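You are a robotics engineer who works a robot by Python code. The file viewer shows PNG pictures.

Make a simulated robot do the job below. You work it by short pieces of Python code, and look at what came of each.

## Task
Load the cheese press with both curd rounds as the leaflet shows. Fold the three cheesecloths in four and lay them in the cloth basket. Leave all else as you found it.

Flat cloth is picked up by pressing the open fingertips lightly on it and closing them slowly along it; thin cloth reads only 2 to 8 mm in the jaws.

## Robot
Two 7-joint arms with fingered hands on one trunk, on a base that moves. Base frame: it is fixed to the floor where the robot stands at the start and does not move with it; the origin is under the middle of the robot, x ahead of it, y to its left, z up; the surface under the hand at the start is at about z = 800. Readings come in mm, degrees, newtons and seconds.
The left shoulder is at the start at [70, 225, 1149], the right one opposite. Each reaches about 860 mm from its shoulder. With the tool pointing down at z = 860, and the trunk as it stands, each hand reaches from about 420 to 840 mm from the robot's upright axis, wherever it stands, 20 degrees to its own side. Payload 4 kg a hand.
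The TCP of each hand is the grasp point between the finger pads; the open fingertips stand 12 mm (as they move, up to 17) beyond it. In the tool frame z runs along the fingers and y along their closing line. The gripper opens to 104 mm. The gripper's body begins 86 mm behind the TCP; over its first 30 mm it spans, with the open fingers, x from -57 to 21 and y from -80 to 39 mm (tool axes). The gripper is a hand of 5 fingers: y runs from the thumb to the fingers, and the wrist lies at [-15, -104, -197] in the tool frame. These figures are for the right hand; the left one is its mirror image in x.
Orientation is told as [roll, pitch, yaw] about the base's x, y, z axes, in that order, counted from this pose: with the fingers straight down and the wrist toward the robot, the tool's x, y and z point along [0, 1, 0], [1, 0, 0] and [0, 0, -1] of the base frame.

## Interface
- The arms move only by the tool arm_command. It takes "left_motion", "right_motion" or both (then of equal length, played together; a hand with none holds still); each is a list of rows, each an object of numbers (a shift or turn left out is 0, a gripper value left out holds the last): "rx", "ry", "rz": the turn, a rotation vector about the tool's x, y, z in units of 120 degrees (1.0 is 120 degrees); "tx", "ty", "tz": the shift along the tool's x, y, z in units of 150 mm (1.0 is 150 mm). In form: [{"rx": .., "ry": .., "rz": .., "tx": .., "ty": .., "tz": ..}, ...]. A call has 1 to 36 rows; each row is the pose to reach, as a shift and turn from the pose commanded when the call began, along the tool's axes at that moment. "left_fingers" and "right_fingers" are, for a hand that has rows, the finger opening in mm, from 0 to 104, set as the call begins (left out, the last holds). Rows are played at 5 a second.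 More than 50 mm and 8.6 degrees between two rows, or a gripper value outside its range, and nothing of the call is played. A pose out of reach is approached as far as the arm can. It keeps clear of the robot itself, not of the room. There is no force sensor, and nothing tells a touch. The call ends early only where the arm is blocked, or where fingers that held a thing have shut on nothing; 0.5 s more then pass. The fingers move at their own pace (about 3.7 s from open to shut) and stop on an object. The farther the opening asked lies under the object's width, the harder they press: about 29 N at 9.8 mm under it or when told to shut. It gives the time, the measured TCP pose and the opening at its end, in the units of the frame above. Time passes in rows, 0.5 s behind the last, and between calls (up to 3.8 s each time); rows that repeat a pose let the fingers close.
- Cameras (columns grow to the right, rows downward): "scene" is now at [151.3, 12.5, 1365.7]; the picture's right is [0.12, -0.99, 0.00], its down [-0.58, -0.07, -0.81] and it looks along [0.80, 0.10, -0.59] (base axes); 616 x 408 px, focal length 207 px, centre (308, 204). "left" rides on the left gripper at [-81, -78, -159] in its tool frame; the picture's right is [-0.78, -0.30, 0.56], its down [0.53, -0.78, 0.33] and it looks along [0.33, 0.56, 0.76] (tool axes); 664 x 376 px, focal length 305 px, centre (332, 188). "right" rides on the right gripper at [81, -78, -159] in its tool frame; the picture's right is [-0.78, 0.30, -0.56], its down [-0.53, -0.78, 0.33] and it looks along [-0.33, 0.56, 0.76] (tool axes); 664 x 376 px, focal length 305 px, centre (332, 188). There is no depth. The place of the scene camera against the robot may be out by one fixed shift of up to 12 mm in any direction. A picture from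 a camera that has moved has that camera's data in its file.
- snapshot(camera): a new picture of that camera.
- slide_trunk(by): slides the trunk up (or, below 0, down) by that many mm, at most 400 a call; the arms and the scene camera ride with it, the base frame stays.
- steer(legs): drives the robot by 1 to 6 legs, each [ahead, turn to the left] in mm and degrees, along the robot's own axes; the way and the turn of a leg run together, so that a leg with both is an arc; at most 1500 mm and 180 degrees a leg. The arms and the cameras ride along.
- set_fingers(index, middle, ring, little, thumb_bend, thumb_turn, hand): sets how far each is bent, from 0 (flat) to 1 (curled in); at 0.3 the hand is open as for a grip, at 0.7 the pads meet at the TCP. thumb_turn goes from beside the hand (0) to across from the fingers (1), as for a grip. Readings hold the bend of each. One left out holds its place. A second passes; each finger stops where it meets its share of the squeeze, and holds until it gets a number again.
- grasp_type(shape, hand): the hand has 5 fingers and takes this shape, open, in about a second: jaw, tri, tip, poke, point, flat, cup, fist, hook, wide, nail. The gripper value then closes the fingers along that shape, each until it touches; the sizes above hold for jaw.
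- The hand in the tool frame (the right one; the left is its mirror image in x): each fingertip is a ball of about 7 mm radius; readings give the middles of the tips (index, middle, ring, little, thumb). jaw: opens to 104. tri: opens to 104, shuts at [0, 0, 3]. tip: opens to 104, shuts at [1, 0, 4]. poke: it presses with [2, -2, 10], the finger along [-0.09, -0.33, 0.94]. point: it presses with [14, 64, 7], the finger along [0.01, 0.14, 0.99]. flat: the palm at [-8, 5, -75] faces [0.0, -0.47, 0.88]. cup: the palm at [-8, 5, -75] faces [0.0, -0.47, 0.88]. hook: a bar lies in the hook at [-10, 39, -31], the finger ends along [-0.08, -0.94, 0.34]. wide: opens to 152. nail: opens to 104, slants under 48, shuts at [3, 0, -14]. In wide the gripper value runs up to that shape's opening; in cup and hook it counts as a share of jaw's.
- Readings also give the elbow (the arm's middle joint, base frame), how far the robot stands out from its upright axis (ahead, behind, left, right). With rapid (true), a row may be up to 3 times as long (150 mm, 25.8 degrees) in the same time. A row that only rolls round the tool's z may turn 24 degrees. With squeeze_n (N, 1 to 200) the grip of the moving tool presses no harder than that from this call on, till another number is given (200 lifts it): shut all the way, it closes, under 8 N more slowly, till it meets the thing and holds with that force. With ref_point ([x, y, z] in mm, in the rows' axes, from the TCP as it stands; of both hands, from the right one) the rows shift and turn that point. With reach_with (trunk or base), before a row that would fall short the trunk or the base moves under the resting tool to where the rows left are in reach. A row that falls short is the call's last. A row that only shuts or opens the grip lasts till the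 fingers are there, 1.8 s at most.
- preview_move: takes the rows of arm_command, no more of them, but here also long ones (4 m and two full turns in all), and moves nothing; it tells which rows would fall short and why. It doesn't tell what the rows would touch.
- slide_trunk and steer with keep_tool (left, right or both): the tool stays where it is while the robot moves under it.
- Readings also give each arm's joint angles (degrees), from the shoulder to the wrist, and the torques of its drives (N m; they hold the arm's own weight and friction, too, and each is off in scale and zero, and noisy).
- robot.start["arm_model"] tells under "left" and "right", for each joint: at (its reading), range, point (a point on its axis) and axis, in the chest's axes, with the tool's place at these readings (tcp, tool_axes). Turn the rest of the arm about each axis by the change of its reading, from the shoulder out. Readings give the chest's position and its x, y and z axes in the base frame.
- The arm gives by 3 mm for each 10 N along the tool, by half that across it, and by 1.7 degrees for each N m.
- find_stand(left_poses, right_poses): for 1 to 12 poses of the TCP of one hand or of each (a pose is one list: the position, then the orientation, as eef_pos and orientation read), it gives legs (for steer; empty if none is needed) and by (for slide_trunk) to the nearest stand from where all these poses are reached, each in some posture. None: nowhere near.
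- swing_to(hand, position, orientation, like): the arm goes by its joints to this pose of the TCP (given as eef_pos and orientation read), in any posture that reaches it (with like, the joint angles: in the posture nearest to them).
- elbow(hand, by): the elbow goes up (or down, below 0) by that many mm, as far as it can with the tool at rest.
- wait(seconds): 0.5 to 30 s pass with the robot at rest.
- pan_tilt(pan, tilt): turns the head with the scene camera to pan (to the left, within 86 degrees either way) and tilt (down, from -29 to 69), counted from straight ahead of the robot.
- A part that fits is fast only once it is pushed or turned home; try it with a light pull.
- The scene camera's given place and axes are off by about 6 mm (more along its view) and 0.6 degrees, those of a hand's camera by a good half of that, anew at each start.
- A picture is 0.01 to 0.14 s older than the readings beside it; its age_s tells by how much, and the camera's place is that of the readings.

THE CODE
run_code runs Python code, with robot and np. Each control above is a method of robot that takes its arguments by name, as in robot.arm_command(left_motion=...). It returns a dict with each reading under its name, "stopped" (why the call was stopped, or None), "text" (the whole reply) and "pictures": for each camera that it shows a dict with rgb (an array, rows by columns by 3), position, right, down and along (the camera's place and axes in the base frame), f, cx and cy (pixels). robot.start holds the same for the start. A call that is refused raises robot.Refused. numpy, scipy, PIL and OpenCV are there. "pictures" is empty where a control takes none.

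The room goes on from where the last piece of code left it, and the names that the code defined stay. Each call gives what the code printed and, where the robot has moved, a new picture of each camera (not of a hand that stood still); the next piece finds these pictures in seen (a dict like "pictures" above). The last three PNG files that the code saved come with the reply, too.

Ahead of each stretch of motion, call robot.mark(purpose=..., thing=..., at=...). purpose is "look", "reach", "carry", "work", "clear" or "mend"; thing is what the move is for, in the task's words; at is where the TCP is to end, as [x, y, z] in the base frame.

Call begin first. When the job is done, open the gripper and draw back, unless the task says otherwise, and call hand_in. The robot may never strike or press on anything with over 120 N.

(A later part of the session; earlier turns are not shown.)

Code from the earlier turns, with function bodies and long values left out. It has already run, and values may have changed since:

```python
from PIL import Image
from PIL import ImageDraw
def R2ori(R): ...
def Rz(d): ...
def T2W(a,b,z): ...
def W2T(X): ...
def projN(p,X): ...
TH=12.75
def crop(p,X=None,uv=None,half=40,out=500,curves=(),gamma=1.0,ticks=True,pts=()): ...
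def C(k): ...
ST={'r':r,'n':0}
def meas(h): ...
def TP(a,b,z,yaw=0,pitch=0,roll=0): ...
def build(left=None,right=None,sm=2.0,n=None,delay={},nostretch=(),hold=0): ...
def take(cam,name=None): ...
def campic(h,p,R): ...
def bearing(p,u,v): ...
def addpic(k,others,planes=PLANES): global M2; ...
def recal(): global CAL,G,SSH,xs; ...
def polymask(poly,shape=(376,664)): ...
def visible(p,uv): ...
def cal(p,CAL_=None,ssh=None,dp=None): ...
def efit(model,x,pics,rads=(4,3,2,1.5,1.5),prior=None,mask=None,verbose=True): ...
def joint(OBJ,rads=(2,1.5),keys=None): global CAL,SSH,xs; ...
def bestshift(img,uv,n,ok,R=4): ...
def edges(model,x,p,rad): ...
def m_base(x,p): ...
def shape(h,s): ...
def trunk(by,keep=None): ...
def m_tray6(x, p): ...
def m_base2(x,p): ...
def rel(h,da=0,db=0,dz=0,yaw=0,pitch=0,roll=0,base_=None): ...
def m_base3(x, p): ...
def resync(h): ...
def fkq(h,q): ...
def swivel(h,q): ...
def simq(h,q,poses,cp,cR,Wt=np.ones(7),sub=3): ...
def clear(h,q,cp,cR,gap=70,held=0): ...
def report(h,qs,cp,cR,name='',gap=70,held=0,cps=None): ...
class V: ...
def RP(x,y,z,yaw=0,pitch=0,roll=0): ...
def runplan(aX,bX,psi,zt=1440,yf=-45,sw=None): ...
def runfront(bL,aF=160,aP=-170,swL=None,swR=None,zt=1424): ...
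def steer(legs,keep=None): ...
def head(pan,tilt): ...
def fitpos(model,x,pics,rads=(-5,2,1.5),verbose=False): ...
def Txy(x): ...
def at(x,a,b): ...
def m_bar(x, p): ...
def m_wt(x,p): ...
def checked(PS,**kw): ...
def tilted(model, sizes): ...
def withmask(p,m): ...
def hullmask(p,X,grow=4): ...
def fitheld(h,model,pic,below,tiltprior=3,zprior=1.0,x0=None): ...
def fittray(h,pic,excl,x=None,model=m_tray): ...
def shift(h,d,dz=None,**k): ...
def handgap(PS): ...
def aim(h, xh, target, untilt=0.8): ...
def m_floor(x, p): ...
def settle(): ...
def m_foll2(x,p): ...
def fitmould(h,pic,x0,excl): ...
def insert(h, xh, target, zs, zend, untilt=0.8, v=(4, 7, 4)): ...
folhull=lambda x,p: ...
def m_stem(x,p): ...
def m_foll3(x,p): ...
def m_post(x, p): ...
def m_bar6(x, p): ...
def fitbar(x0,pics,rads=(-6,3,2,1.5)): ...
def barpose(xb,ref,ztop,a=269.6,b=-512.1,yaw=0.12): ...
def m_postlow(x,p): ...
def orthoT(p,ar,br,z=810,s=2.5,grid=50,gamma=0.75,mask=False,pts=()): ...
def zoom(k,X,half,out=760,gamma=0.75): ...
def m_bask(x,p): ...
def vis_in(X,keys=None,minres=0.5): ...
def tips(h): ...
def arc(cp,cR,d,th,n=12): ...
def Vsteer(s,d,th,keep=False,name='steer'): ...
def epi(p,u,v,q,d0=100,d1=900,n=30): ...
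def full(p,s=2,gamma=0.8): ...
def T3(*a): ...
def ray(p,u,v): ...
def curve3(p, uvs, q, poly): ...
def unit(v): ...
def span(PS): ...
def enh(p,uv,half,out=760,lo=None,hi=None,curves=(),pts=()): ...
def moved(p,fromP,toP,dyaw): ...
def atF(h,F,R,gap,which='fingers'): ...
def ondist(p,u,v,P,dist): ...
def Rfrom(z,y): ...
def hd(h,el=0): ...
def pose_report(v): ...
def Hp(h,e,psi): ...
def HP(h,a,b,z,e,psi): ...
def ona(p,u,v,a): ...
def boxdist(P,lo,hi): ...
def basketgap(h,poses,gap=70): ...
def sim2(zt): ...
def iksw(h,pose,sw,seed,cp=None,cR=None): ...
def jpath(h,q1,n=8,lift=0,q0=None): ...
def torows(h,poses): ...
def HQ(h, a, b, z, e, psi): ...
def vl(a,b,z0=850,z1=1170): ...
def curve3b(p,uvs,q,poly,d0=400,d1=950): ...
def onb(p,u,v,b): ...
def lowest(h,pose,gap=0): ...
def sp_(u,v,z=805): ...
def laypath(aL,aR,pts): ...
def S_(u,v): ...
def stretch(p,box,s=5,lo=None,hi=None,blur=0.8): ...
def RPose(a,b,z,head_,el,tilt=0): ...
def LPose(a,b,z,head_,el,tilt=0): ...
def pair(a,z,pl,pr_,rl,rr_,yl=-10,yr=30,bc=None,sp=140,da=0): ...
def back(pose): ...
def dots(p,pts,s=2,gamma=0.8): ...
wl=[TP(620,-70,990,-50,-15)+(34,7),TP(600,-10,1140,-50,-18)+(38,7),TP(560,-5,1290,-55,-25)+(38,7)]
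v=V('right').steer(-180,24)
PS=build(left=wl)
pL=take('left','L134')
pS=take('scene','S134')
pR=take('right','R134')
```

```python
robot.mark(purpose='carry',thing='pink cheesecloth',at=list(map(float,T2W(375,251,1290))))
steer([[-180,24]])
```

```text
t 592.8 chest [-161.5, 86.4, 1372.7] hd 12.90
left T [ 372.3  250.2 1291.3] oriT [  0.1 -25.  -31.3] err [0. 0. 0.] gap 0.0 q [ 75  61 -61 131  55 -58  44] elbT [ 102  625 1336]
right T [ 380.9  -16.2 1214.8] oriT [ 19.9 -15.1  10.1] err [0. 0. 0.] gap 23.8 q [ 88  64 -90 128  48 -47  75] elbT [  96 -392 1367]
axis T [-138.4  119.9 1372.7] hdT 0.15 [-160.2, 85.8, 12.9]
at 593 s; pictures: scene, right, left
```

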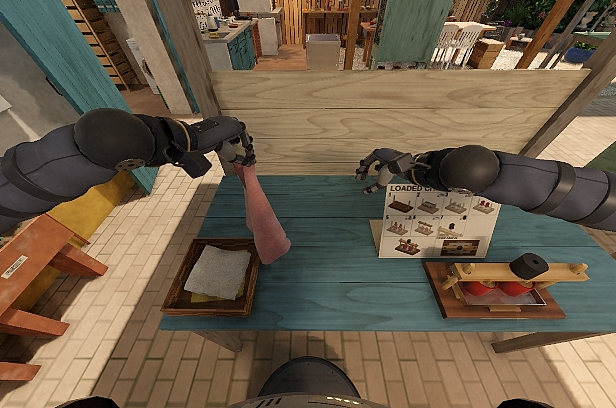

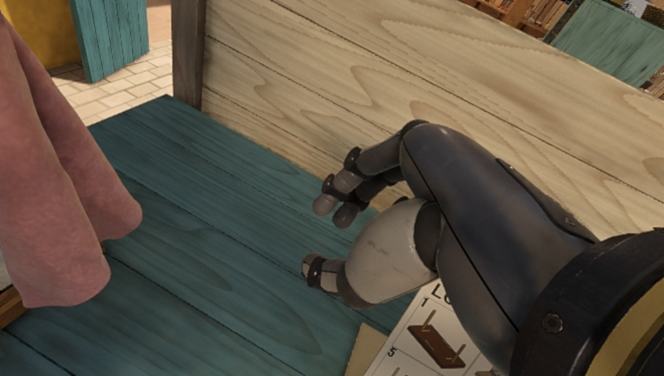

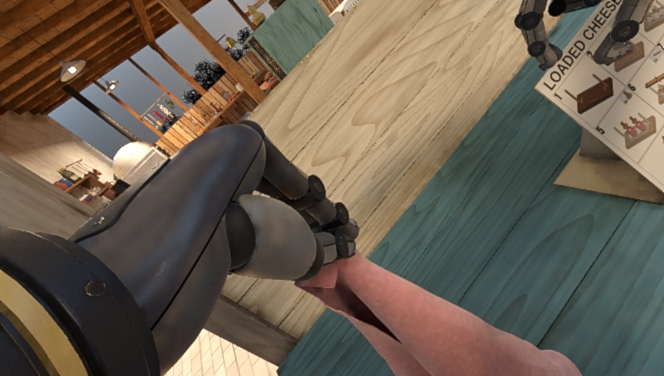

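```python
pL=take('left','L135'); pS=take('scene','S135'); pR=take('right','R135')
crop(pR,uv=(160,180),half=180,out=1100,gamma=0.7).save('a.png'); crop(pS,uv=(260,210),half=75,out=1000,gamma=0.8).save('b.png'); crop(pL,uv=(440,280),half=160,out=1100,gamma=0.7).save('c.png')
for p in (pS,pR,pL): print(np.round(W2T(np.array(p['position']))))
```

```text
[  -0.  117. 1564.]
[ 256.  -19. 1365.]
[ 211.  257. 1402.]
at 597 s; pictures: a.png, b.png, c.png
```

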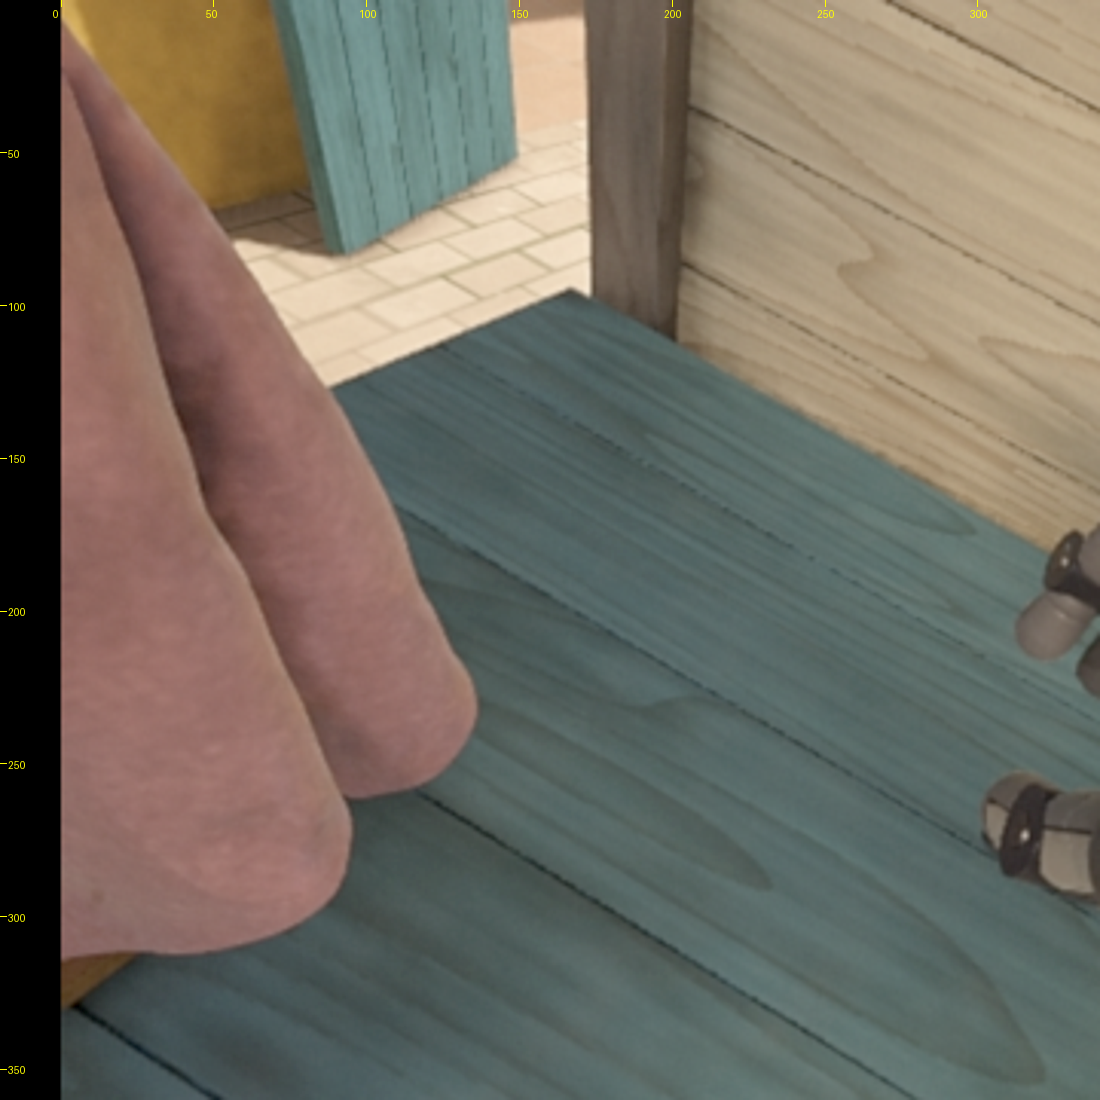

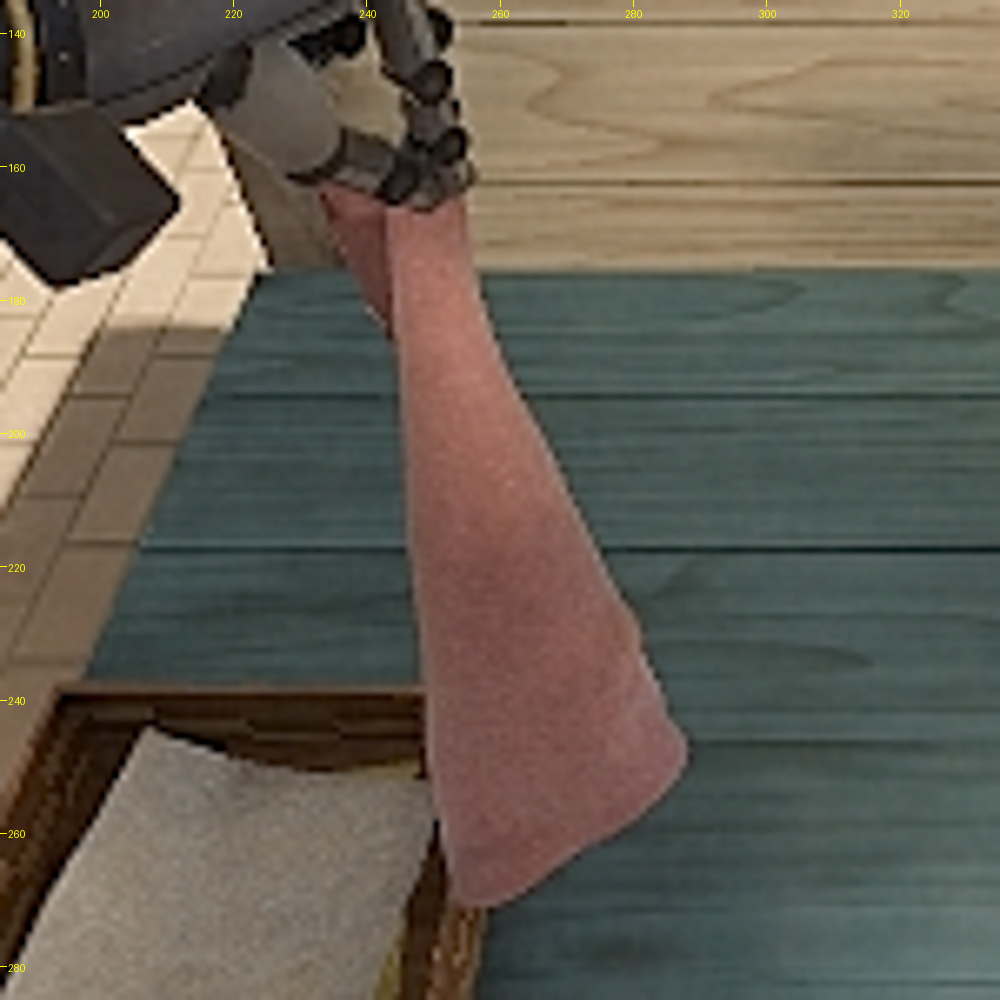

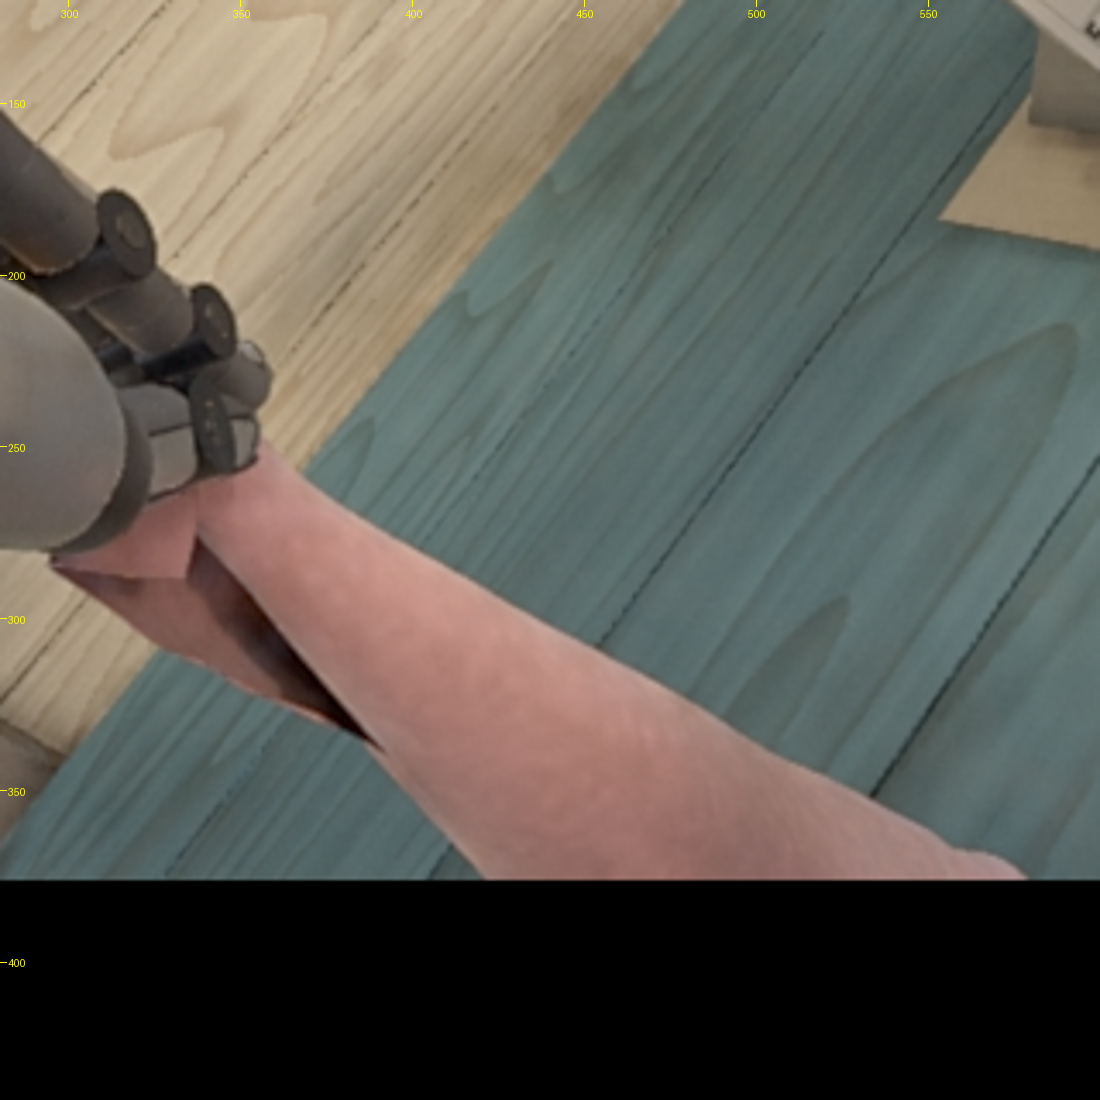

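```python
S_,R_=C('S135'),C('R135')
poly=[(252.3,267),(253,269.5),(255.5,271),(260,270.5),(265,268),(272,263),(280,258),(285,253.5),(288,248),(287,243),(283,235)]
uvs=[(1,314),(20,312),(40,312.5),(60,308.5),(75,303),(88,293),(94,281),(95,270)]
print(curve3b(R_,uvs,S_,poly,350,800))
pin=meas('left')[0]; print(W2T(pin))
cs=[epi(R_,u,v,S_,400,750) for u,v in uvs+[(97,261),(115,257),(130,248),(136,231)]]
crop(S_,uv=(265,245),half=40,out=1000,gamma=0.8,curves=[[ray(R_,u,v)[0]+d*ray(R_,u,v)[1] for d in np.linspace(400,750,20)] for u,v in uvs+[(97,261),(115,257),(130,248),(136,231)]]).save('a.png')
```

```text
(1, 314) [291.1 232.7 966.3] 0.01
(20, 312) [301.8 230.  952.4] 0.0
(40, 312.5) [309.4 210.8 959.7] 0.44
(60, 308.5) [326.3 216.5 928.5] 0.1
(75, 303) [369.3 295.  765.5] 0.0
(88, 293) [345.  188.6 967.3] 0.02
(94, 281) [356.1 191.6 974.6] 0.0
(95, 270) [363.4 196.8 983.4] 0.04
[[291.09 232.73 966.32]
 [301.78 229.99 952.45]
 [309.36 210.84 959.65]
 [326.29 216.49 928.55]
 [369.29 294.97 765.54]
 [345.02 188.6  967.32]
 [356.06 191.56 974.59]
 [363.4  196.76 983.41]]
[ 372.3  250.2 1291.3]
at 597 s; pictures: a.png
```

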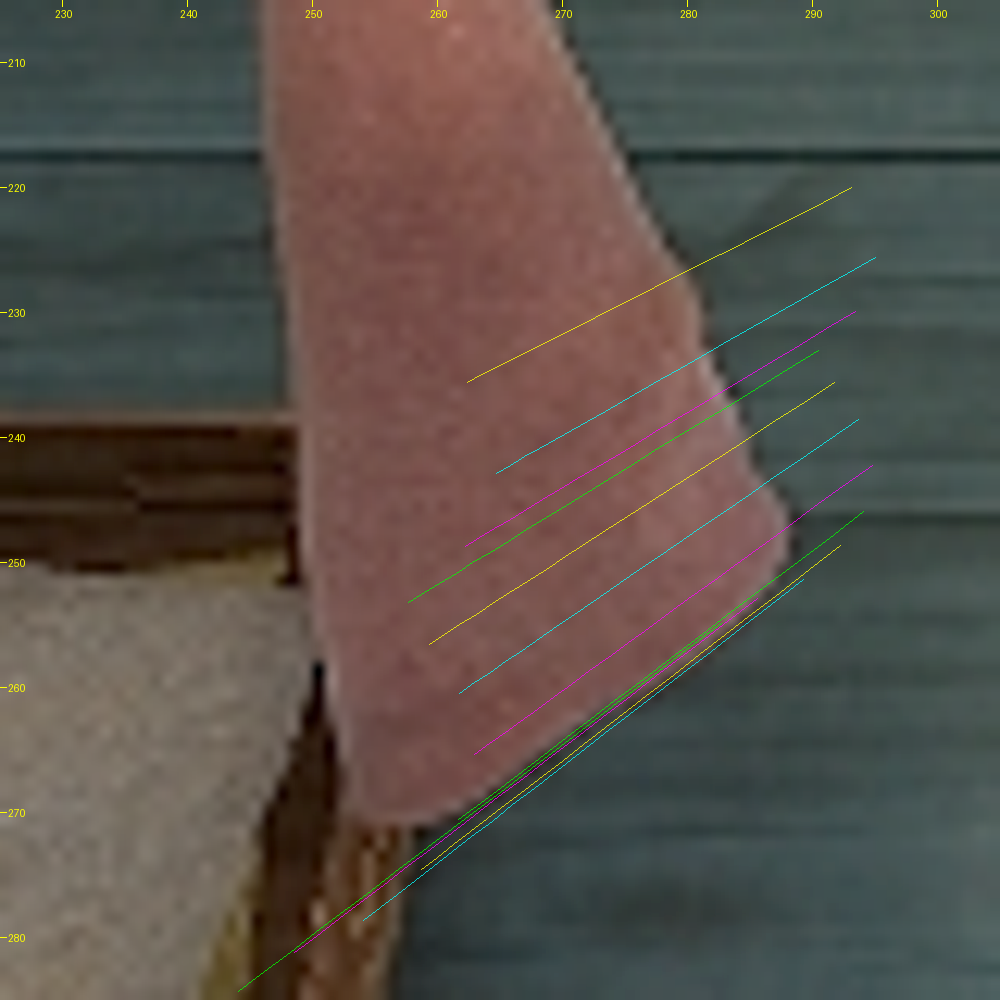

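```python
for (a,b,z) in [(420,220,1340),(460,200,1330),(450,280,1330),(420,150,1330)]:
    for yaw,pit,rol in [(20,-25,-15),(45,-20,-20),(70,-15,-25),(90,-10,-25)]:
        V('left').go([TP(a,b,z,yaw,pit,rol)],'%d %d %d y%d'%(a,b,z,yaw))
```

```text
420 220 1340 y20 (8) arm leaf 589 post 690 | hand leaf 465 post 639 wall 490 | marg 9 J6 | L 298-340 | sw 73..75 end 73 [  83   33  -64  123   30 -105   88]
420 220 1340 y45 (12) arm leaf 554 post 651 | hand leaf 453 post 631 wall 496 | marg -11 J6 | L 292-379 | sw 72..75 end 72 [  84   21  -65  115   26 -126  104]
420 220 1340 y70 (15) arm leaf 519 post 621 | hand leaf 443 post 620 wall 508 | marg -26 J6 | L 286-429 | sw 67..75 end 67 [  83   12  -63  103   20 -141  117]
420 220 1340 y90 (17) arm leaf 495 post 611 | hand leaf 439 post 610 wall 498 | marg -35 J6 | L 283-484 | sw 62..75 end 62 [  83    4  -59   89   16 -150  127]
460 200 1330 y20 (8) arm leaf 551 post 667 | hand leaf 432 post 620 wall 450 | marg 12 J4 | L 302-381 | sw 71..75 end 71 [  82   28  -65  114   26 -101   86]
460 200 1330 y45 (12) arm leaf 518 post 630 | hand leaf 420 post 616 wall 456 | marg -5 J6 | L 299-420 | sw 70..75 end 70 [  84   18  -66  105   22 -120  101]
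460 200 1330 y70 (15) arm leaf 484 post 601 | hand leaf 411 post 600 wall 468 | marg -19 J6 | L 294-471 | sw 66..75 end 66 [  83    8  -64   93   16 -134  115]
460 200 1330 y90 (17) arm leaf 463 post 594 | hand leaf 408 post 593 wall 458 | marg -27 J6 | L 291-525 | sw 61..75 end 61 [  84    0  -60   77   13 -143  125]
450 280 1330 y20 (8) arm leaf 607 post 730 | hand leaf 468 post 657 wall 460 | marg 12 J4 | L 301-349 | sw 71..75 end 71 [ 80  43 -62 121  31 -95  83]
450 280 1330 y45 (12) arm leaf 568 post 690 | hand leaf 468 post 655 wall 466 | marg -1 J6 | L 297-379 | sw 70..75 end 70 [  82   32  -63  115   26 -117   99]
450 280 1330 y70 (15) arm leaf 531 post 658 | hand leaf 468 post 650 wall 478 | marg -18 J6 | L 291-425 | sw 67..75 end 67 [  81   21  -62  104   20 -133  113]
450 280 1330 y90 (17) arm leaf 506 post 645 | hand leaf 468 post 642 wall 468 | marg -28 J6 | L 287-478 | sw 62..75 end 62 [  82   13  -59   91   16 -144  123]
420 150 1330 y20 (8) arm leaf 543 post 630 | hand leaf 408 post 576 wall 490 | marg 4 J6 | L 298-368 | sw 73..75 end 73 [  84   20  -68  117   25 -110   91]
420 150 1330 y45 (12) arm leaf 513 post 595 | hand leaf 397 post 568 wall 496 | marg -13 J6 | L 293-415 | sw 71..75 end 71 [  84   10  -68  107   22 -128  106]
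420 150 1330 y70 (15) arm leaf 481 post 566 | hand leaf 387 post 565 wall 508 | marg -26 J6 | L 288-468 | sw 66..75 end 66 [  83    0  -65   93   15 -141  119]
420 150 1330 y90 (17) arm leaf 459 post 560 | hand leaf 382 post 559 wall 498 | marg -33 J6 | L 285-522 | sw 60..75 end 60 [  83   -8  -60   78   12 -149  129]
at 597 s; pictures: none, as the robot has not moved
```

```python
print([ (j['range']) for j in robot.start['arm_model']['left']['joints']] if 'joints' in robot.start['arm_model']['left'] else robot.start['arm_model']['left'].keys())
for (a,b,z) in [(330,160,1330),(300,200,1330),(380,120,1330),(280,120,1330)]:
    for yaw,pit,rol in [(-150,-20,15),(-175,-10,15),(-200,0,15),(-200,-10,25)]:
        v=V('left').go([TP((a+372)/2,(b+250)/2,1310,-100,-25,8),TP(a,b,z,yaw,pit,rol)],'%d %d %d y%d'%(a,b,z,yaw))
    pose_report(v)
```

```text
dict_keys(['at', 'range', 'point', 'axis', 'slides', 'tcp', 'tool_axes'])
330 160 1330 y-150 (17) arm leaf 558 post 757 | hand leaf 445 post 576 wall 456 | marg 9 J6 | L 304-538 | sw 59..76 end 59 [  82   22  -56   73  134 -105  -84]
330 160 1330 y-175 (20) arm leaf 531 post 727 | hand leaf 438 post 580 wall 447 | marg -8 J6 | L 304-564 | sw 60..76 end 62 [  88   12  -59   64  130 -123 -102]
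330 160 1330 y-200 (24) arm leaf 522 post 701 | hand leaf 430 post 586 wall 452 | marg -18 J6 | L 304-563 | sw 60..76 end 64 [  91    7  -60   64  122 -134 -124]
330 160 1330 y-200 (23) arm leaf 504 post 704 | hand leaf 427 post 586 wall 425 | marg -22 J6 | L 304-586 | sw 57..76 end 58 [  88    6  -57   55  128 -137 -124]
      elbow [ 261.  361. 1371.] wrist [ 481.  179. 1494.]
300 200 1330 y-150 (17) arm leaf 592 post 779 | hand leaf 464 post 607 wall 486 | marg 10 J6 | L 304-505 | sw 60..76 end 60 [  80   30  -54   83  138 -104  -81]
300 200 1330 y-175 (20) arm leaf 562 post 749 | hand leaf 464 post 608 wall 476 | marg -6 J6 | L 304-527 | sw 60..76 end 61 [  85   21  -57   76  134 -122  -97]
300 200 1330 y-200 (24) arm leaf 552 post 723 | hand leaf 464 post 610 wall 477 | marg -18 J6 | L 304-526 | sw 60..76 end 62 [  88   15  -57   78  127 -133 -117]
300 200 1330 y-200 (23) arm leaf 534 post 726 | hand leaf 464 post 614 wall 453 | marg -20 J6 | L 304-548 | sw 57..76 end 57 [  84   14  -54   70  135 -135 -116]
      elbow [ 254.  411. 1348.] wrist [ 451.  219. 1494.]
380 120 1330 y-150 (17) arm leaf 524 post 737 | hand leaf 401 post 550 wall 406 | marg 5 J6 | L 305-593 | sw 59..76 end 59 [  87   10  -58   52  130 -110  -92]
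380 120 1330 y-175 (20) arm leaf 501 post 706 | hand leaf 392 post 552 wall 397 | marg -13 J6 | L 305-622 | sw 60..76 end 65 [  95   -2  -63   35  122 -128 -117]
380 120 1330 y-200 (24) arm leaf 493 post 685 | hand leaf 385 post 561 wall 408 | marg -21 J6 | L 305-622 | sw 60..76 end 71 [  98   -6  -67   35  112 -136 -145]
380 120 1330 y-200 (23) arm leaf 482 post 680 | hand leaf 385 post 568 wall 378 | marg -29 J6 | L 305-638 | sw 57..76 end 58 [  97  -11  -56   18  107 -144 -150]
      elbow [ 248.  266. 1421.] wrist [ 524.  145. 1497.]
280 120 1330 y-150 (17) arm leaf 540 post 717 | hand leaf 442 post 543 wall 506 | marg 13 J4 | L 303-497 | sw 60..76 end 60 [ 80  22 -56  86 134 -96 -76]
280 120 1330 y-175 (20) arm leaf 517 post 687 | hand leaf 434 post 548 wall 495 | marg 0 J6 | L 303-529 | sw 61..76 end 62 [  86   12  -59   76  133 -115  -93]
280 120 1330 y-200 (24) arm leaf 513 post 665 | hand leaf 428 post 551 wall 494 | marg -12 J6 | L 303-534 | sw 61..76 end 64 [  89    6  -60   74  127 -127 -113]
280 120 1330 y-200 (23) arm leaf 489 post 665 | hand leaf 425 post 547 wall 471 | marg -13 J6 | L 303-553 | sw 58..76 end 58 [  85    5  -56   68  134 -128 -113]
      elbow [ 261.  359. 1354.] wrist [ 431.  139. 1494.]
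at 597 s; pictures: none, as the robot has not moved
```

```python
for yaw,pit,rol in [(-158,-10,10),(-158,-5,5),(-165,-5,5),(-158,-15,5)]:
    v=V('left').go([TP(330,200,1320,-100,-20,5),TP(280,150,1350,yaw,pit,rol)],'L y%d p%d r%d'%(yaw,pit,rol))
pose_report(v)
for hdg in (105,120,135):
    v=V('right').go([RPose(420,10,1085,hdg,-12)],'pre %d'%hdg); pose_report(v)
    v.go([RPose(350,180,1070,hdg,-12)],'grasp'); pose_report(v)
print(np.round(R2ori(Rz(-TH)@RPose(420,10,1085,120,-12)[1])))
```

```text
L y-158 p-10 r10 (19) arm leaf 568 post 737 | hand leaf 452 post 574 wall 510 | marg 6 J6 | L 304-508 | sw 62..76 end 62 [  87   19  -57   82  134 -109  -78]
L y-158 p-5 r5 (19) arm leaf 566 post 728 | hand leaf 452 post 570 wall 515 | marg 3 J6 | L 304-511 | sw 63..76 end 65 [  90   17  -60   81  131 -111  -76]
L y-165 p-5 r5 (20) arm leaf 557 post 719 | hand leaf 452 post 573 wall 508 | marg 0 J6 | L 304-519 | sw 63..76 end 65 [  91   15  -60   79  132 -116  -81]
L y-158 p-15 r5 (19) arm leaf 548 post 725 | hand leaf 452 post 575 wall 490 | marg 2 J6 | L 304-527 | sw 62..76 end 62 [  87   17  -58   77  137 -113  -76]
      elbow [ 252.  424. 1365.] wrist [ 420.  209. 1514.]
pre 105 (10) arm leaf 131 post 125 | hand leaf 95 post 156 wall 466 | marg 13 J5 | L 323-519 | sw 74..96 end 74 [ 40  46 -58  79 150 -39 -17]
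      elbow [  96. -329. 1193.] wrist [ 370. -206. 1111.]
grasp (7)    arm leaf 134 post 128 | hand leaf 104 post 160 wall 470 | marg 14 J5 | L 465-515 | sw 69..74 end 69 [ 40  35 -72  94 142 -11 -11]
      elbow [ 119. -280. 1164.] wrist [ 300.  -36. 1096.]
pre 120 (11) arm leaf 82 post 139 | hand leaf 75 post 184 wall 458 | marg 10 J5 | L 324-570 | sw 77..94 end 77 [ 51  39 -67  62 154 -61 -21]
      elbow [ 146. -298. 1210.] wrist [ 428. -212. 1111.]
grasp (7)    arm leaf 85 post 140 | hand leaf 78 post 187 wall 462 | marg 10 J5 | L 511-565 | sw 71..77 end 71 [ 47  31 -74  81 148 -33 -16]
      elbow [ 150. -258. 1177.] wrist [ 358.  -42. 1096.]
pre 135 (12) arm leaf 33 post 173 | hand leaf 32 post 229 wall 425 | marg 10 J5 | L 324-619 | sw 79..93 end 79 [ 59  27 -73  37 153 -84 -27]
      elbow [ 197. -235. 1223.] wrist [ 485. -202. 1111.]
grasp (7)    arm leaf 36 post 174 | hand leaf 35 post 231 wall 429 | marg 10 J5 | L 560-614 | sw 73..78 end 73 [ 53  23 -76  65 150 -54 -20]
      elbow [ 184. -218. 1190.] wrist [ 415.  -32. 1096.]
[78.  0. 30.]
at 597 s; pictures: none, as the robot has not moved
```

```python
PS=build(left=[TP(330,205,1320,-100,-20,5)+(40,7),TP(280,160,1350,-156,-8,8)+(40,7)],right=[TP(375,-30,1170,20,-10,45)+(40,7),RPose(372,0,1090,122,-12)+(40,7)])
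print(len(PS['left'])); print(handgap(PS))
robot.mark(purpose='reach',thing='corner of the pink cheesecloth',at=list(map(float,T2W(372,0,1090))))
checked(PS,rf=50)
```

```text
20
216.2942937621057
left(20)     arm leaf 576 post 743 | hand leaf 456 post 580 wall 514 | marg 5 J6 | L 304-504 | sw 63..76 end 63 [  88   21  -58   83  133 -109  -76]
right(20)    arm leaf 119 post 131 | hand leaf 113 post 157 wall 502 | marg 5 J5 | L 320-535 | sw 84..94 end 84 [ 50  47 -72  74 159 -57 -24]
t 601.8 chest [-161.3, 86.2, 1373.0] hd 12.91
left T [ 280.3  160.  1350.1] oriT [   7.9   -8.  -155.8] err [ 0.3 -0.   0.1] gap 0.0 q [  88   21  -58   84  133 -109  -76] elbT [ 246  447 1374]
right T [ 372.2   -0.  1089.4] oriT [77.8  0.1 32. ] err [ 0.2 -0.  -0.6] gap 48.6 q [ 44  46 -62  74 150 -59 -19] elbT [ 109 -328 1205]
at 602 s; pictures: scene, right, left
```

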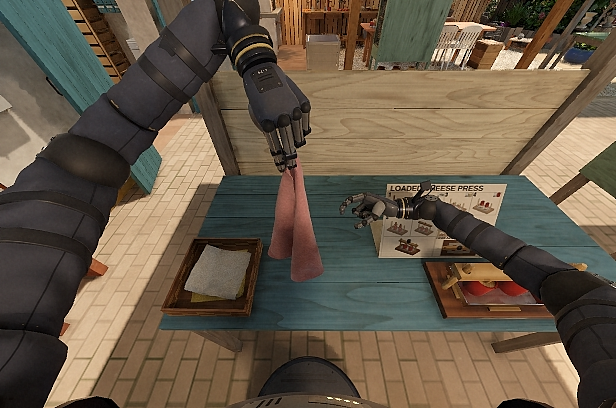

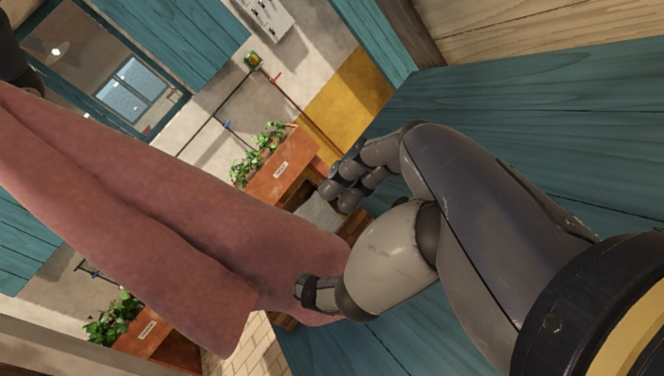

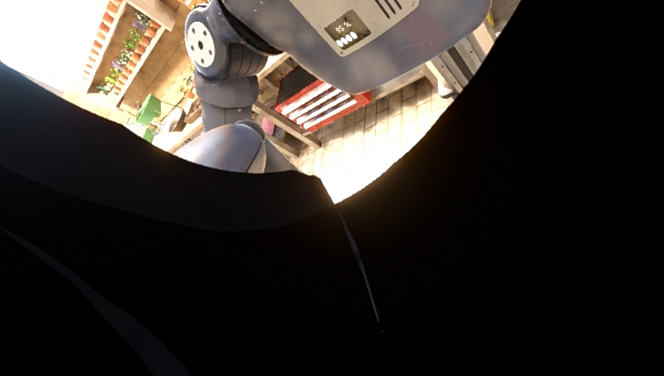

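```python
pS=take('scene','S136'); pR=take('right','R136')
full(pR,2.6,0.65).save('a.png'); crop(pS,uv=(297,222),half=70,out=1000,gamma=0.7).save('b.png')
for p in (pS,pR): print(np.round(W2T(np.array(p['position']))))
```

```text
[  -0.  117. 1564.]
[ 377. -160. 1201.]
at 605 s; pictures: a.png, b.png
```

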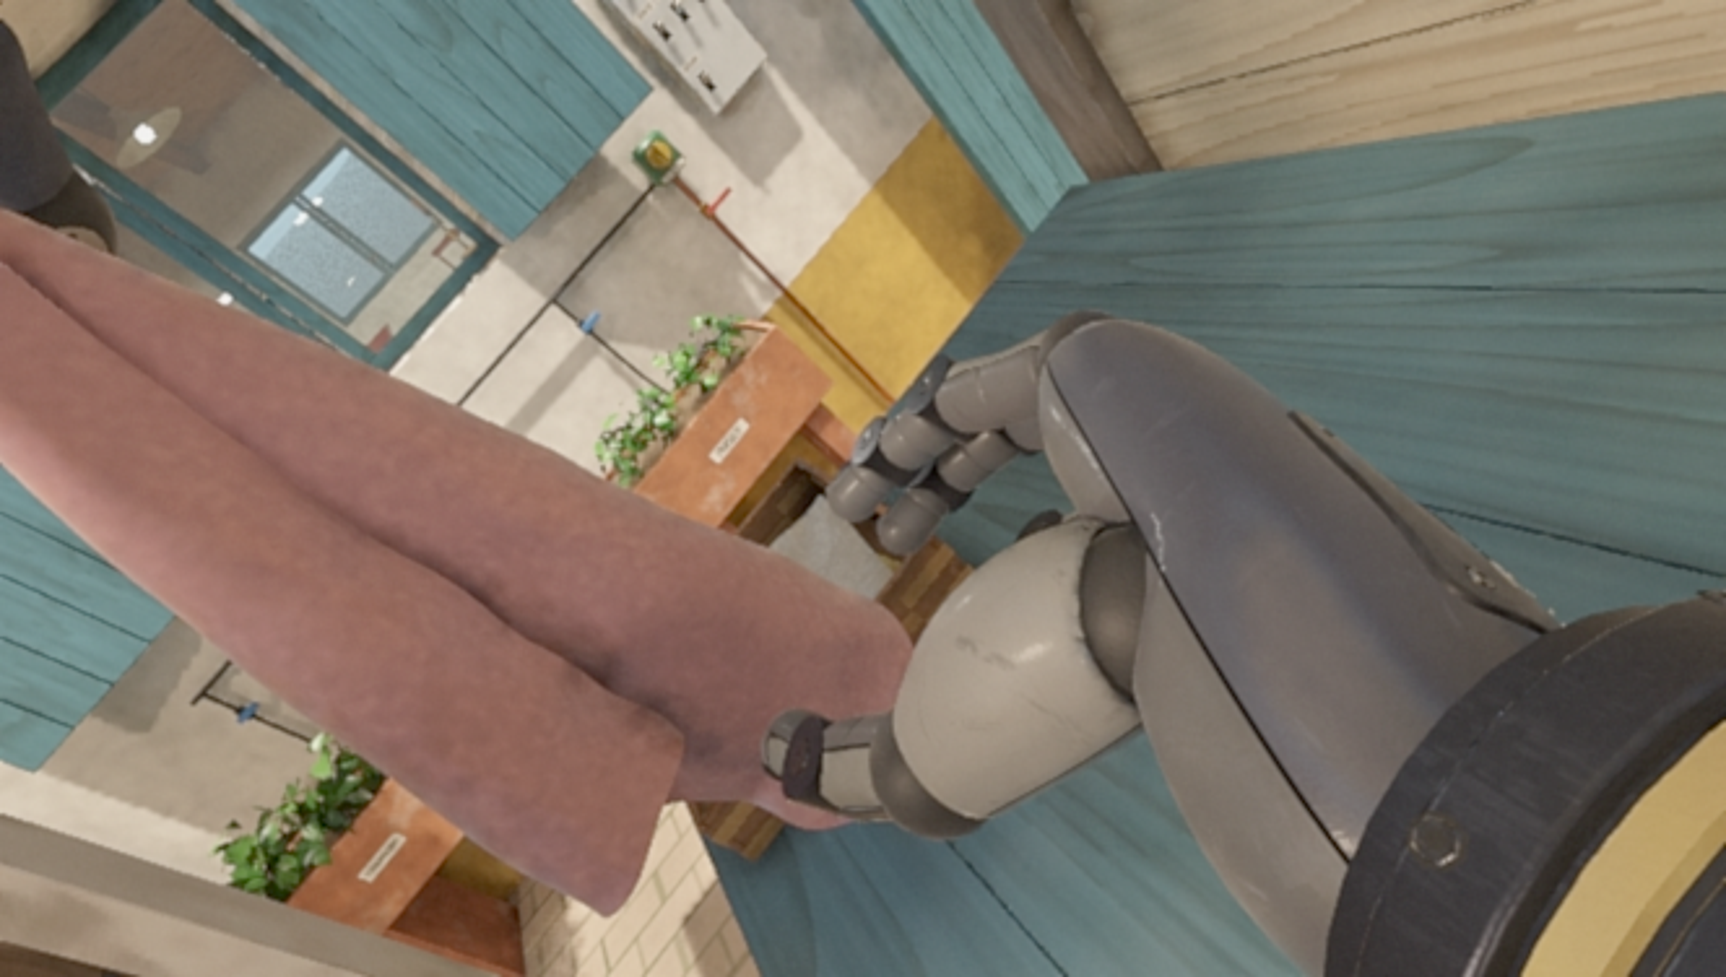

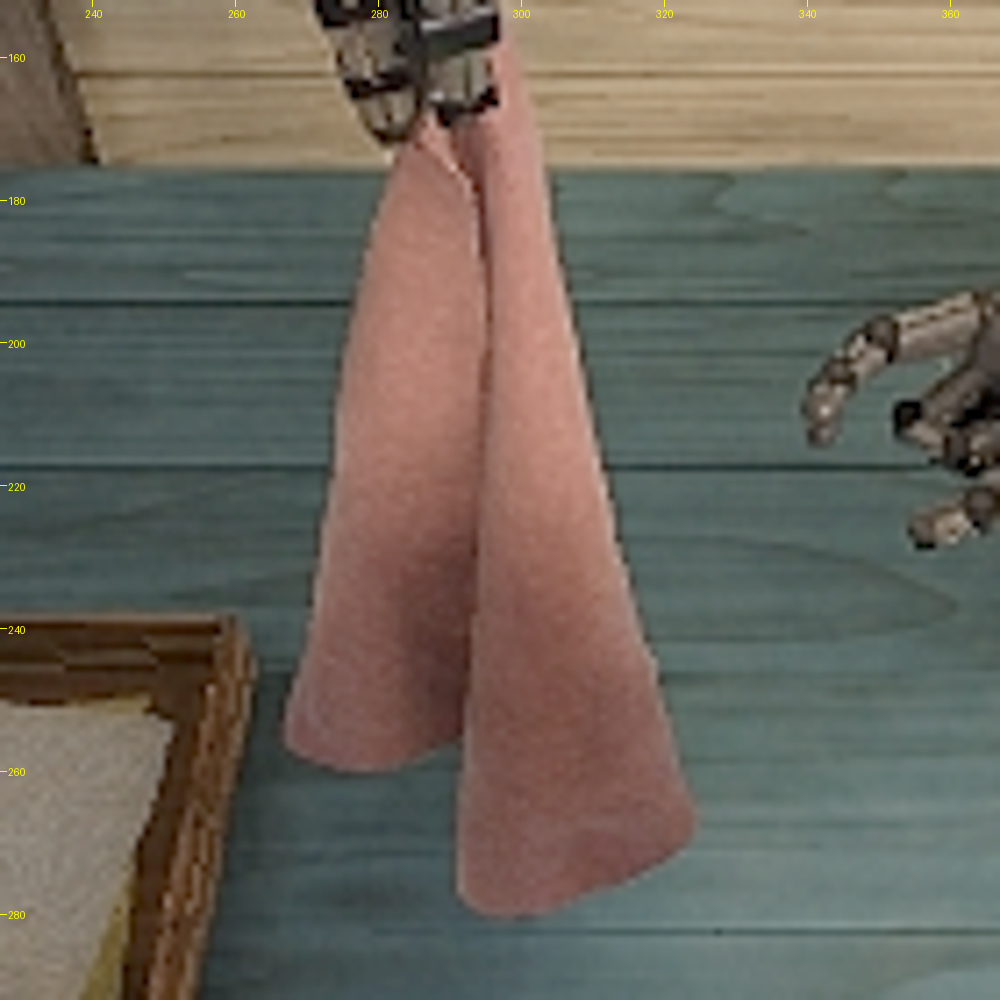

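```python
import cv2
def upright(p,X,half=260,s=2.0,gamma=0.65,grid=True):
    # view on the vertical plane through X, facing the camera; mm grid
    o=np.array(p['position']); X=np.array(X,float); n=X-o; n[2]=0; n/=np.linalg.norm(n); rt=np.array([n[1],-n[0],0.])
    N=int(2*half*s); us=(np.arange(N)/s-half); U,Vv=np.meshgrid(us,-us)
    P_=X+U[...,None]*rt+Vv[...,None]*np.array([0,0,1.])
    uv=projN(p,P_.reshape(-1,3)).reshape(N,N,2).astype('float32')-0.5
    im=cv2.remap(np.asarray(p['rgb']).astype('uint8'),uv[...,0],uv[...,1],cv2.INTER_CUBIC)
    im=Image.fromarray((255*(im/255.)**gamma).astype('uint8')); d=ImageDraw.Draw(im,'RGBA')
    for z in range(int((X[2]-half)//50+1)*50,int(X[2]+half),50):
        y=(X[2]+half-z)*s; d.line([(0,y),(14,y)],fill=(255,255,0)); d.text((16,y-5),str(z),fill=(255,255,0))
    for u in range(-200,201,50):
        x=(u+half)*s; d.line([(x,0),(x,10)],fill=(255,255,0)); d.text((x-10,12),str(u),fill=(255,255,0))
    return im
S_,R_=C('S136'),C('R136')
upright(R_,T2W(280,160,1110),260,2.2).save('a.png')
uvs=[(235,351),(245,340),(255,312),(263,284),(350,245),(338,233),(310,318),(325,317),(290,309),(262,308)]
crop(S_,uv=(300,245),half=50,out=1100,gamma=0.7,curves=[[ray(R_,u,v)[0]+d*ray(R_,u,v)[1] for d in np.linspace(280,560,20)] for u,v in uvs]).save('b.png')
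for u,v in uvs:
    o,d=ray(R_,u,v); pin=meas('left')[0]
    print((u,v),[ (list(np.round(W2T(o+k*d)).astype(int)),int(np.linalg.norm(o+k*d-pin))) for k in (350,400,450)])
```

```text
(235, 351) [([np.int64(228), np.int64(101), np.int64(1022)], 337), ([np.int64(206), np.int64(138), np.int64(997)], 361), ([np.int64(185), np.int64(176), np.int64(971)], 391)]
(245, 340) [([np.int64(239), np.int64(105), np.int64(1018)], 338), ([np.int64(220), np.int64(142), np.int64(992)], 363), ([np.int64(200), np.int64(180), np.int64(966)], 392)]
(255, 312) [([np.int64(263), np.int64(117), np.int64(1021)], 331), ([np.int64(246), np.int64(157), np.int64(996)], 355), ([np.int64(230), np.int64(197), np.int64(970)], 384)]
(263, 284) [([np.int64(287), np.int64(130), np.int64(1028)], 324), ([np.int64(274), np.int64(172), np.int64(1003)], 347), ([np.int64(262), np.int64(213), np.int64(978)], 376)]
(350, 245) [([np.int64(378), np.int64(112), np.int64(981)], 384), ([np.int64(378), np.int64(151), np.int64(950)], 412), ([np.int64(378), np.int64(190), np.int64(918)], 443)]
(338, 233) [([np.int64(380), np.int64(123), np.int64(996)], 369), ([np.int64(380), np.int64(164), np.int64(967)], 395), ([np.int64(381), np.int64(204), np.int64(938)], 426)]
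(310, 318) [([np.int64(292), np.int64(95), np.int64(977)], 378), ([np.int64(280), np.int64(132), np.int64(945)], 405), ([np.int64(267), np.int64(168), np.int64(913)], 436)]
(325, 317) [([np.int64(302), np.int64(89), np.int64(967)], 390), ([np.int64(292), np.int64(125), np.int64(934)], 418), ([np.int64(281), np.int64(160), np.int64(900)], 449)]
(290, 309) [([np.int64(286), np.int64(108), np.int64(996)], 358), ([np.int64(273), np.int64(146), np.int64(966)], 384), ([np.int64(259), np.int64(184), np.int64(937)], 414)]
(262, 308) [([np.int64(269), np.int64(118), np.int64(1018)], 335), ([np.int64(254), np.int64(157), np.int64(991)], 359), ([np.int64(239), np.int64(197), np.int64(965)], 388)]
at 605 s; pictures: a.png, b.png
```

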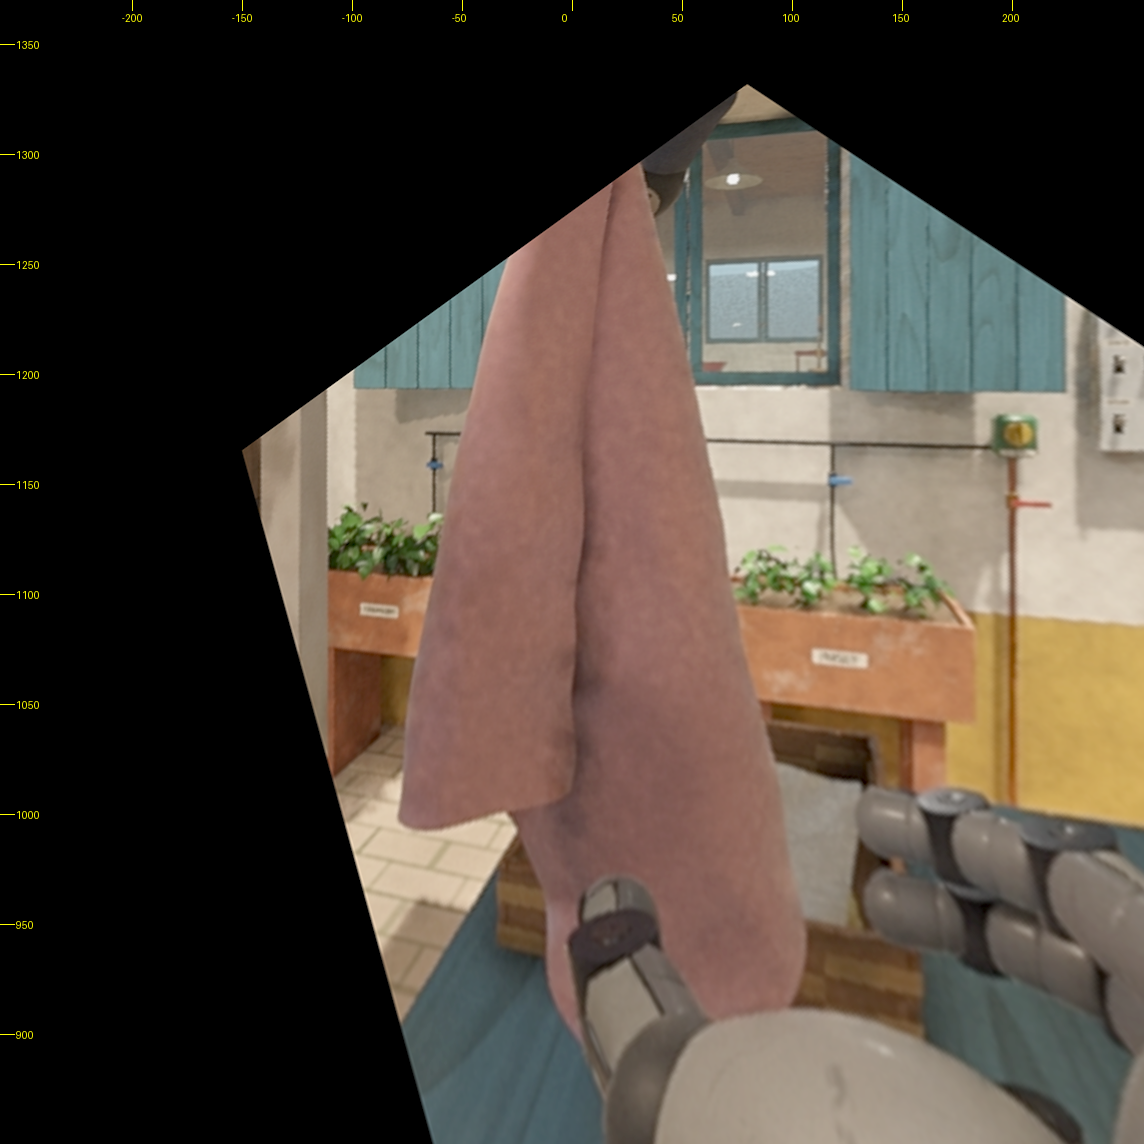

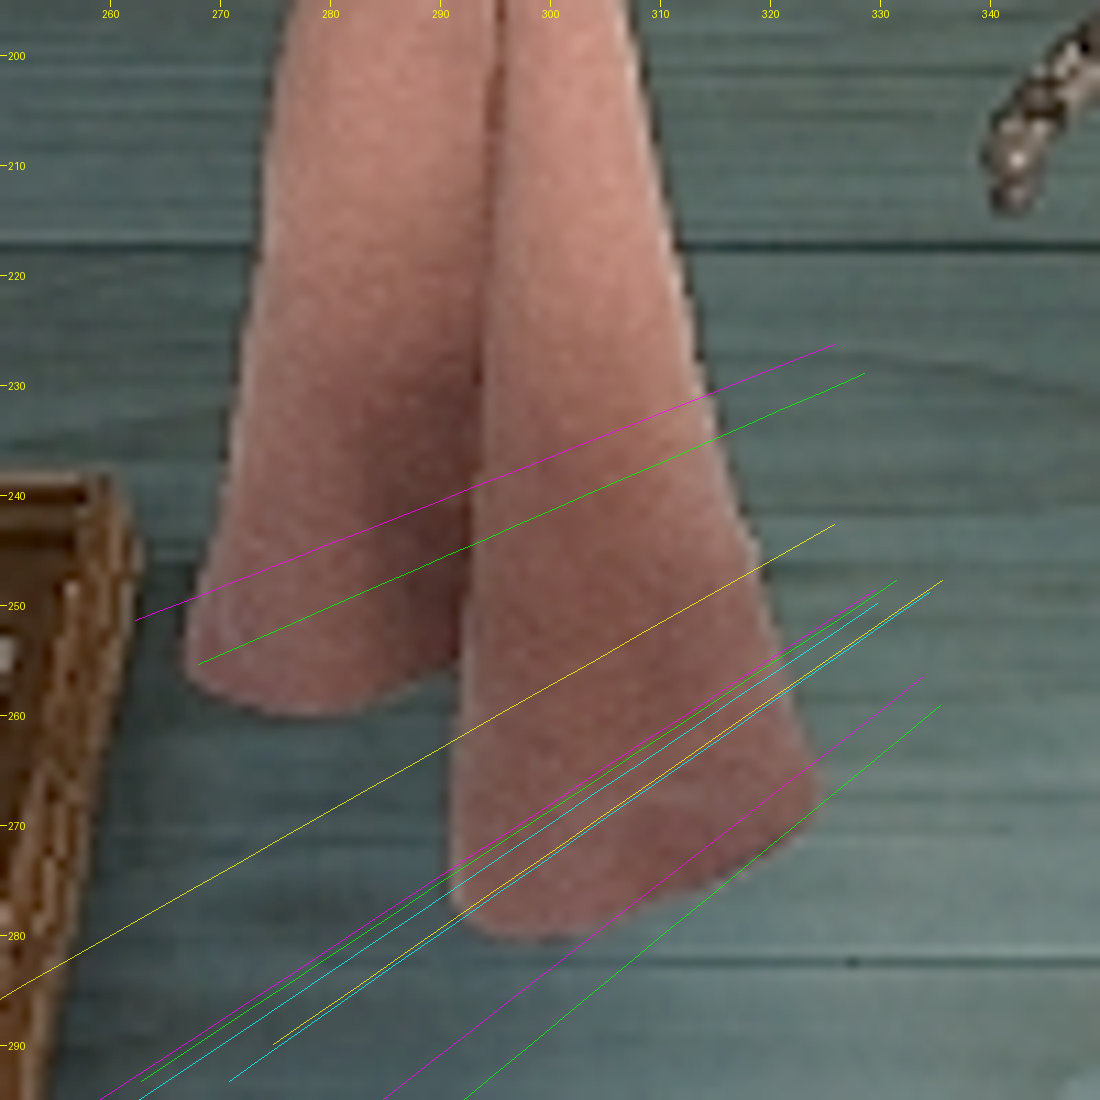

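```python
for a,b,z,yaw,pit,rol in [(280,160,1470,-156,-8,8),(290,160,1480,-150,-20,15),(290,160,1480,-140,-25,15),(300,160,1500,-140,-30,20),(300,160,1500,-120,-35,15)]:
    v=V('left').go([TP(a,b,z,yaw,pit,rol)],'L z%d y%d p%d r%d'%(z,yaw,pit,rol))
pose_report(v)
print(robot.start['arm_model']['left']['range'],robot.start['arm_model']['left']['slides'])
for hdg in (60,90,120,140):
  for el in (10,25,40):
    v=V('right').go([RPose(290,140,1050,hdg,el)],'h%d el%d'%(hdg,el))
pose_report(v)
```

```text
L z1470 y-156 p-8 r8 (5) arm leaf 584 post 751 | hand leaf 489 post 587 wall 515 | marg -2 J6 | L 507-553 | sw 62..63 end 62 [ 102   14  -55   68  141 -117  -71]
L z1480 y-150 p-20 r15 (5) arm leaf 585 post 753 | hand leaf 489 post 588 wall 496 | marg 6 J6 | L 508-550 | sw 56..63 end 56 [  97   19  -50   69  144 -108  -69]
L z1480 y-140 p-25 r15 (6) arm leaf 584 post 752 | hand leaf 488 post 586 wall 507 | marg 6 J6 | L 506-529 | sw 55..63 end 55 [ 94  24 -49  76 144 -98 -62]
L z1500 y-140 p-30 r20 (7) arm leaf 583 post 752 | hand leaf 487 post 585 wall 501 | marg 6 J6 | L 506-534 | sw 52..63 end 52 [ 93  25 -47  74 145 -95 -64]
L z1500 y-120 p-35 r15 (9) arm leaf 582 post 750 | hand leaf 486 post 583 wall 512 | marg 6 J6 | L 491-506 | sw 54..63 end 54 [ 90  34 -47  87 141 -78 -50]
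      elbow [ 214.  516. 1387.] wrist [ 367.  349. 1599.]
[[-66.0, 170.0], [-23.0, 147.0], [-147.0, 147.0], [2.0, 144.0], [-164.0, 164.0], [-115.0, 115.0], [-172.0, 172.0]] [False, False, False, False, False, False, False]
h60 el10 (11) arm leaf 126 post 118 | hand leaf 118 post 138 wall 508 | marg 2 J5 | L 419-527 | sw -24..77 end -24 [-24  -5 -19 103 153 -17 -68]
h60 el25 (12) arm leaf 124 post 110 | hand leaf 117 post 132 wall 508 | marg -4 J5 | L 456-529 | sw -24..77 end -24 [-19  -6 -20  90 169 -36 -75]
h60 el40 (13) arm leaf 123 post 105 | hand leaf 116 post 128 wall 508 | marg -15 J5 | L 486-531 | sw -22..77 end -22 [-12  -7 -23  75 180 -55 -76]
h90 el10 (7) arm leaf 125 post 117 | hand leaf 119 post 144 wall 510 | marg 1 J5 | L 453-527 | sw 36..77 end 36 [  0  26 -40  97 163 -22 -47]
h90 el25 (9) arm leaf 122 post 110 | hand leaf 116 post 138 wall 509 | marg -8 J5 | L 489-530 | sw 27..77 end 27 [ -1  19 -38  86 172 -38 -51]
h90 el40 (10) arm leaf 121 post 104 | hand leaf 115 post 133 wall 509 | marg -15 J5 | L 514-536 | sw 19..76 end 19 [  1  12 -39  74 180 -54 -52]
h120 el10 (6) arm leaf 120 post 120 | hand leaf 115 post 155 wall 511 | marg 4 J5 | L 517-532 | sw 60..76 end 60 [ 26  31 -59  79 160 -49 -28]
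h120 el25 (7) arm leaf 115 post 113 | hand leaf 114 post 150 wall 510 | marg -3 J5 | L 532-550 | sw 54..76 end 54 [ 22  24 -56  69 168 -60 -29]
h120 el40 (9) arm leaf 105 post 107 | hand leaf 104 post 146 wall 509 | marg -10 J5 | L 535-576 | sw 46..76 end 46 [ 20  17 -55  59 175 -70 -27]
h140 el10 (6) arm leaf 93 post 125 | hand leaf 93 post 159 wall 511 | marg 8 J5 | L 536-575 | sw 64..76 end 64 [ 39  23 -67  59 156 -72 -21]
h140 el25 (8) arm leaf 82 post 119 | hand leaf 81 post 157 wall 509 | marg 0 J5 | L 537-598 | sw 60..76 end 60 [ 35  17 -64  49 163 -81 -19]
h140 el40 (10) arm leaf 77 post 114 | hand leaf 76 post 155 wall 508 | marg -6 J5 | L 537-614 | sw 54..76 end 54 [ 32  11 -62  40 170 -89 -15]
      elbow [ 113. -148. 1100.] wrist [331. -31. 912.]
at 605 s; pictures: none, as the robot has not moved
```

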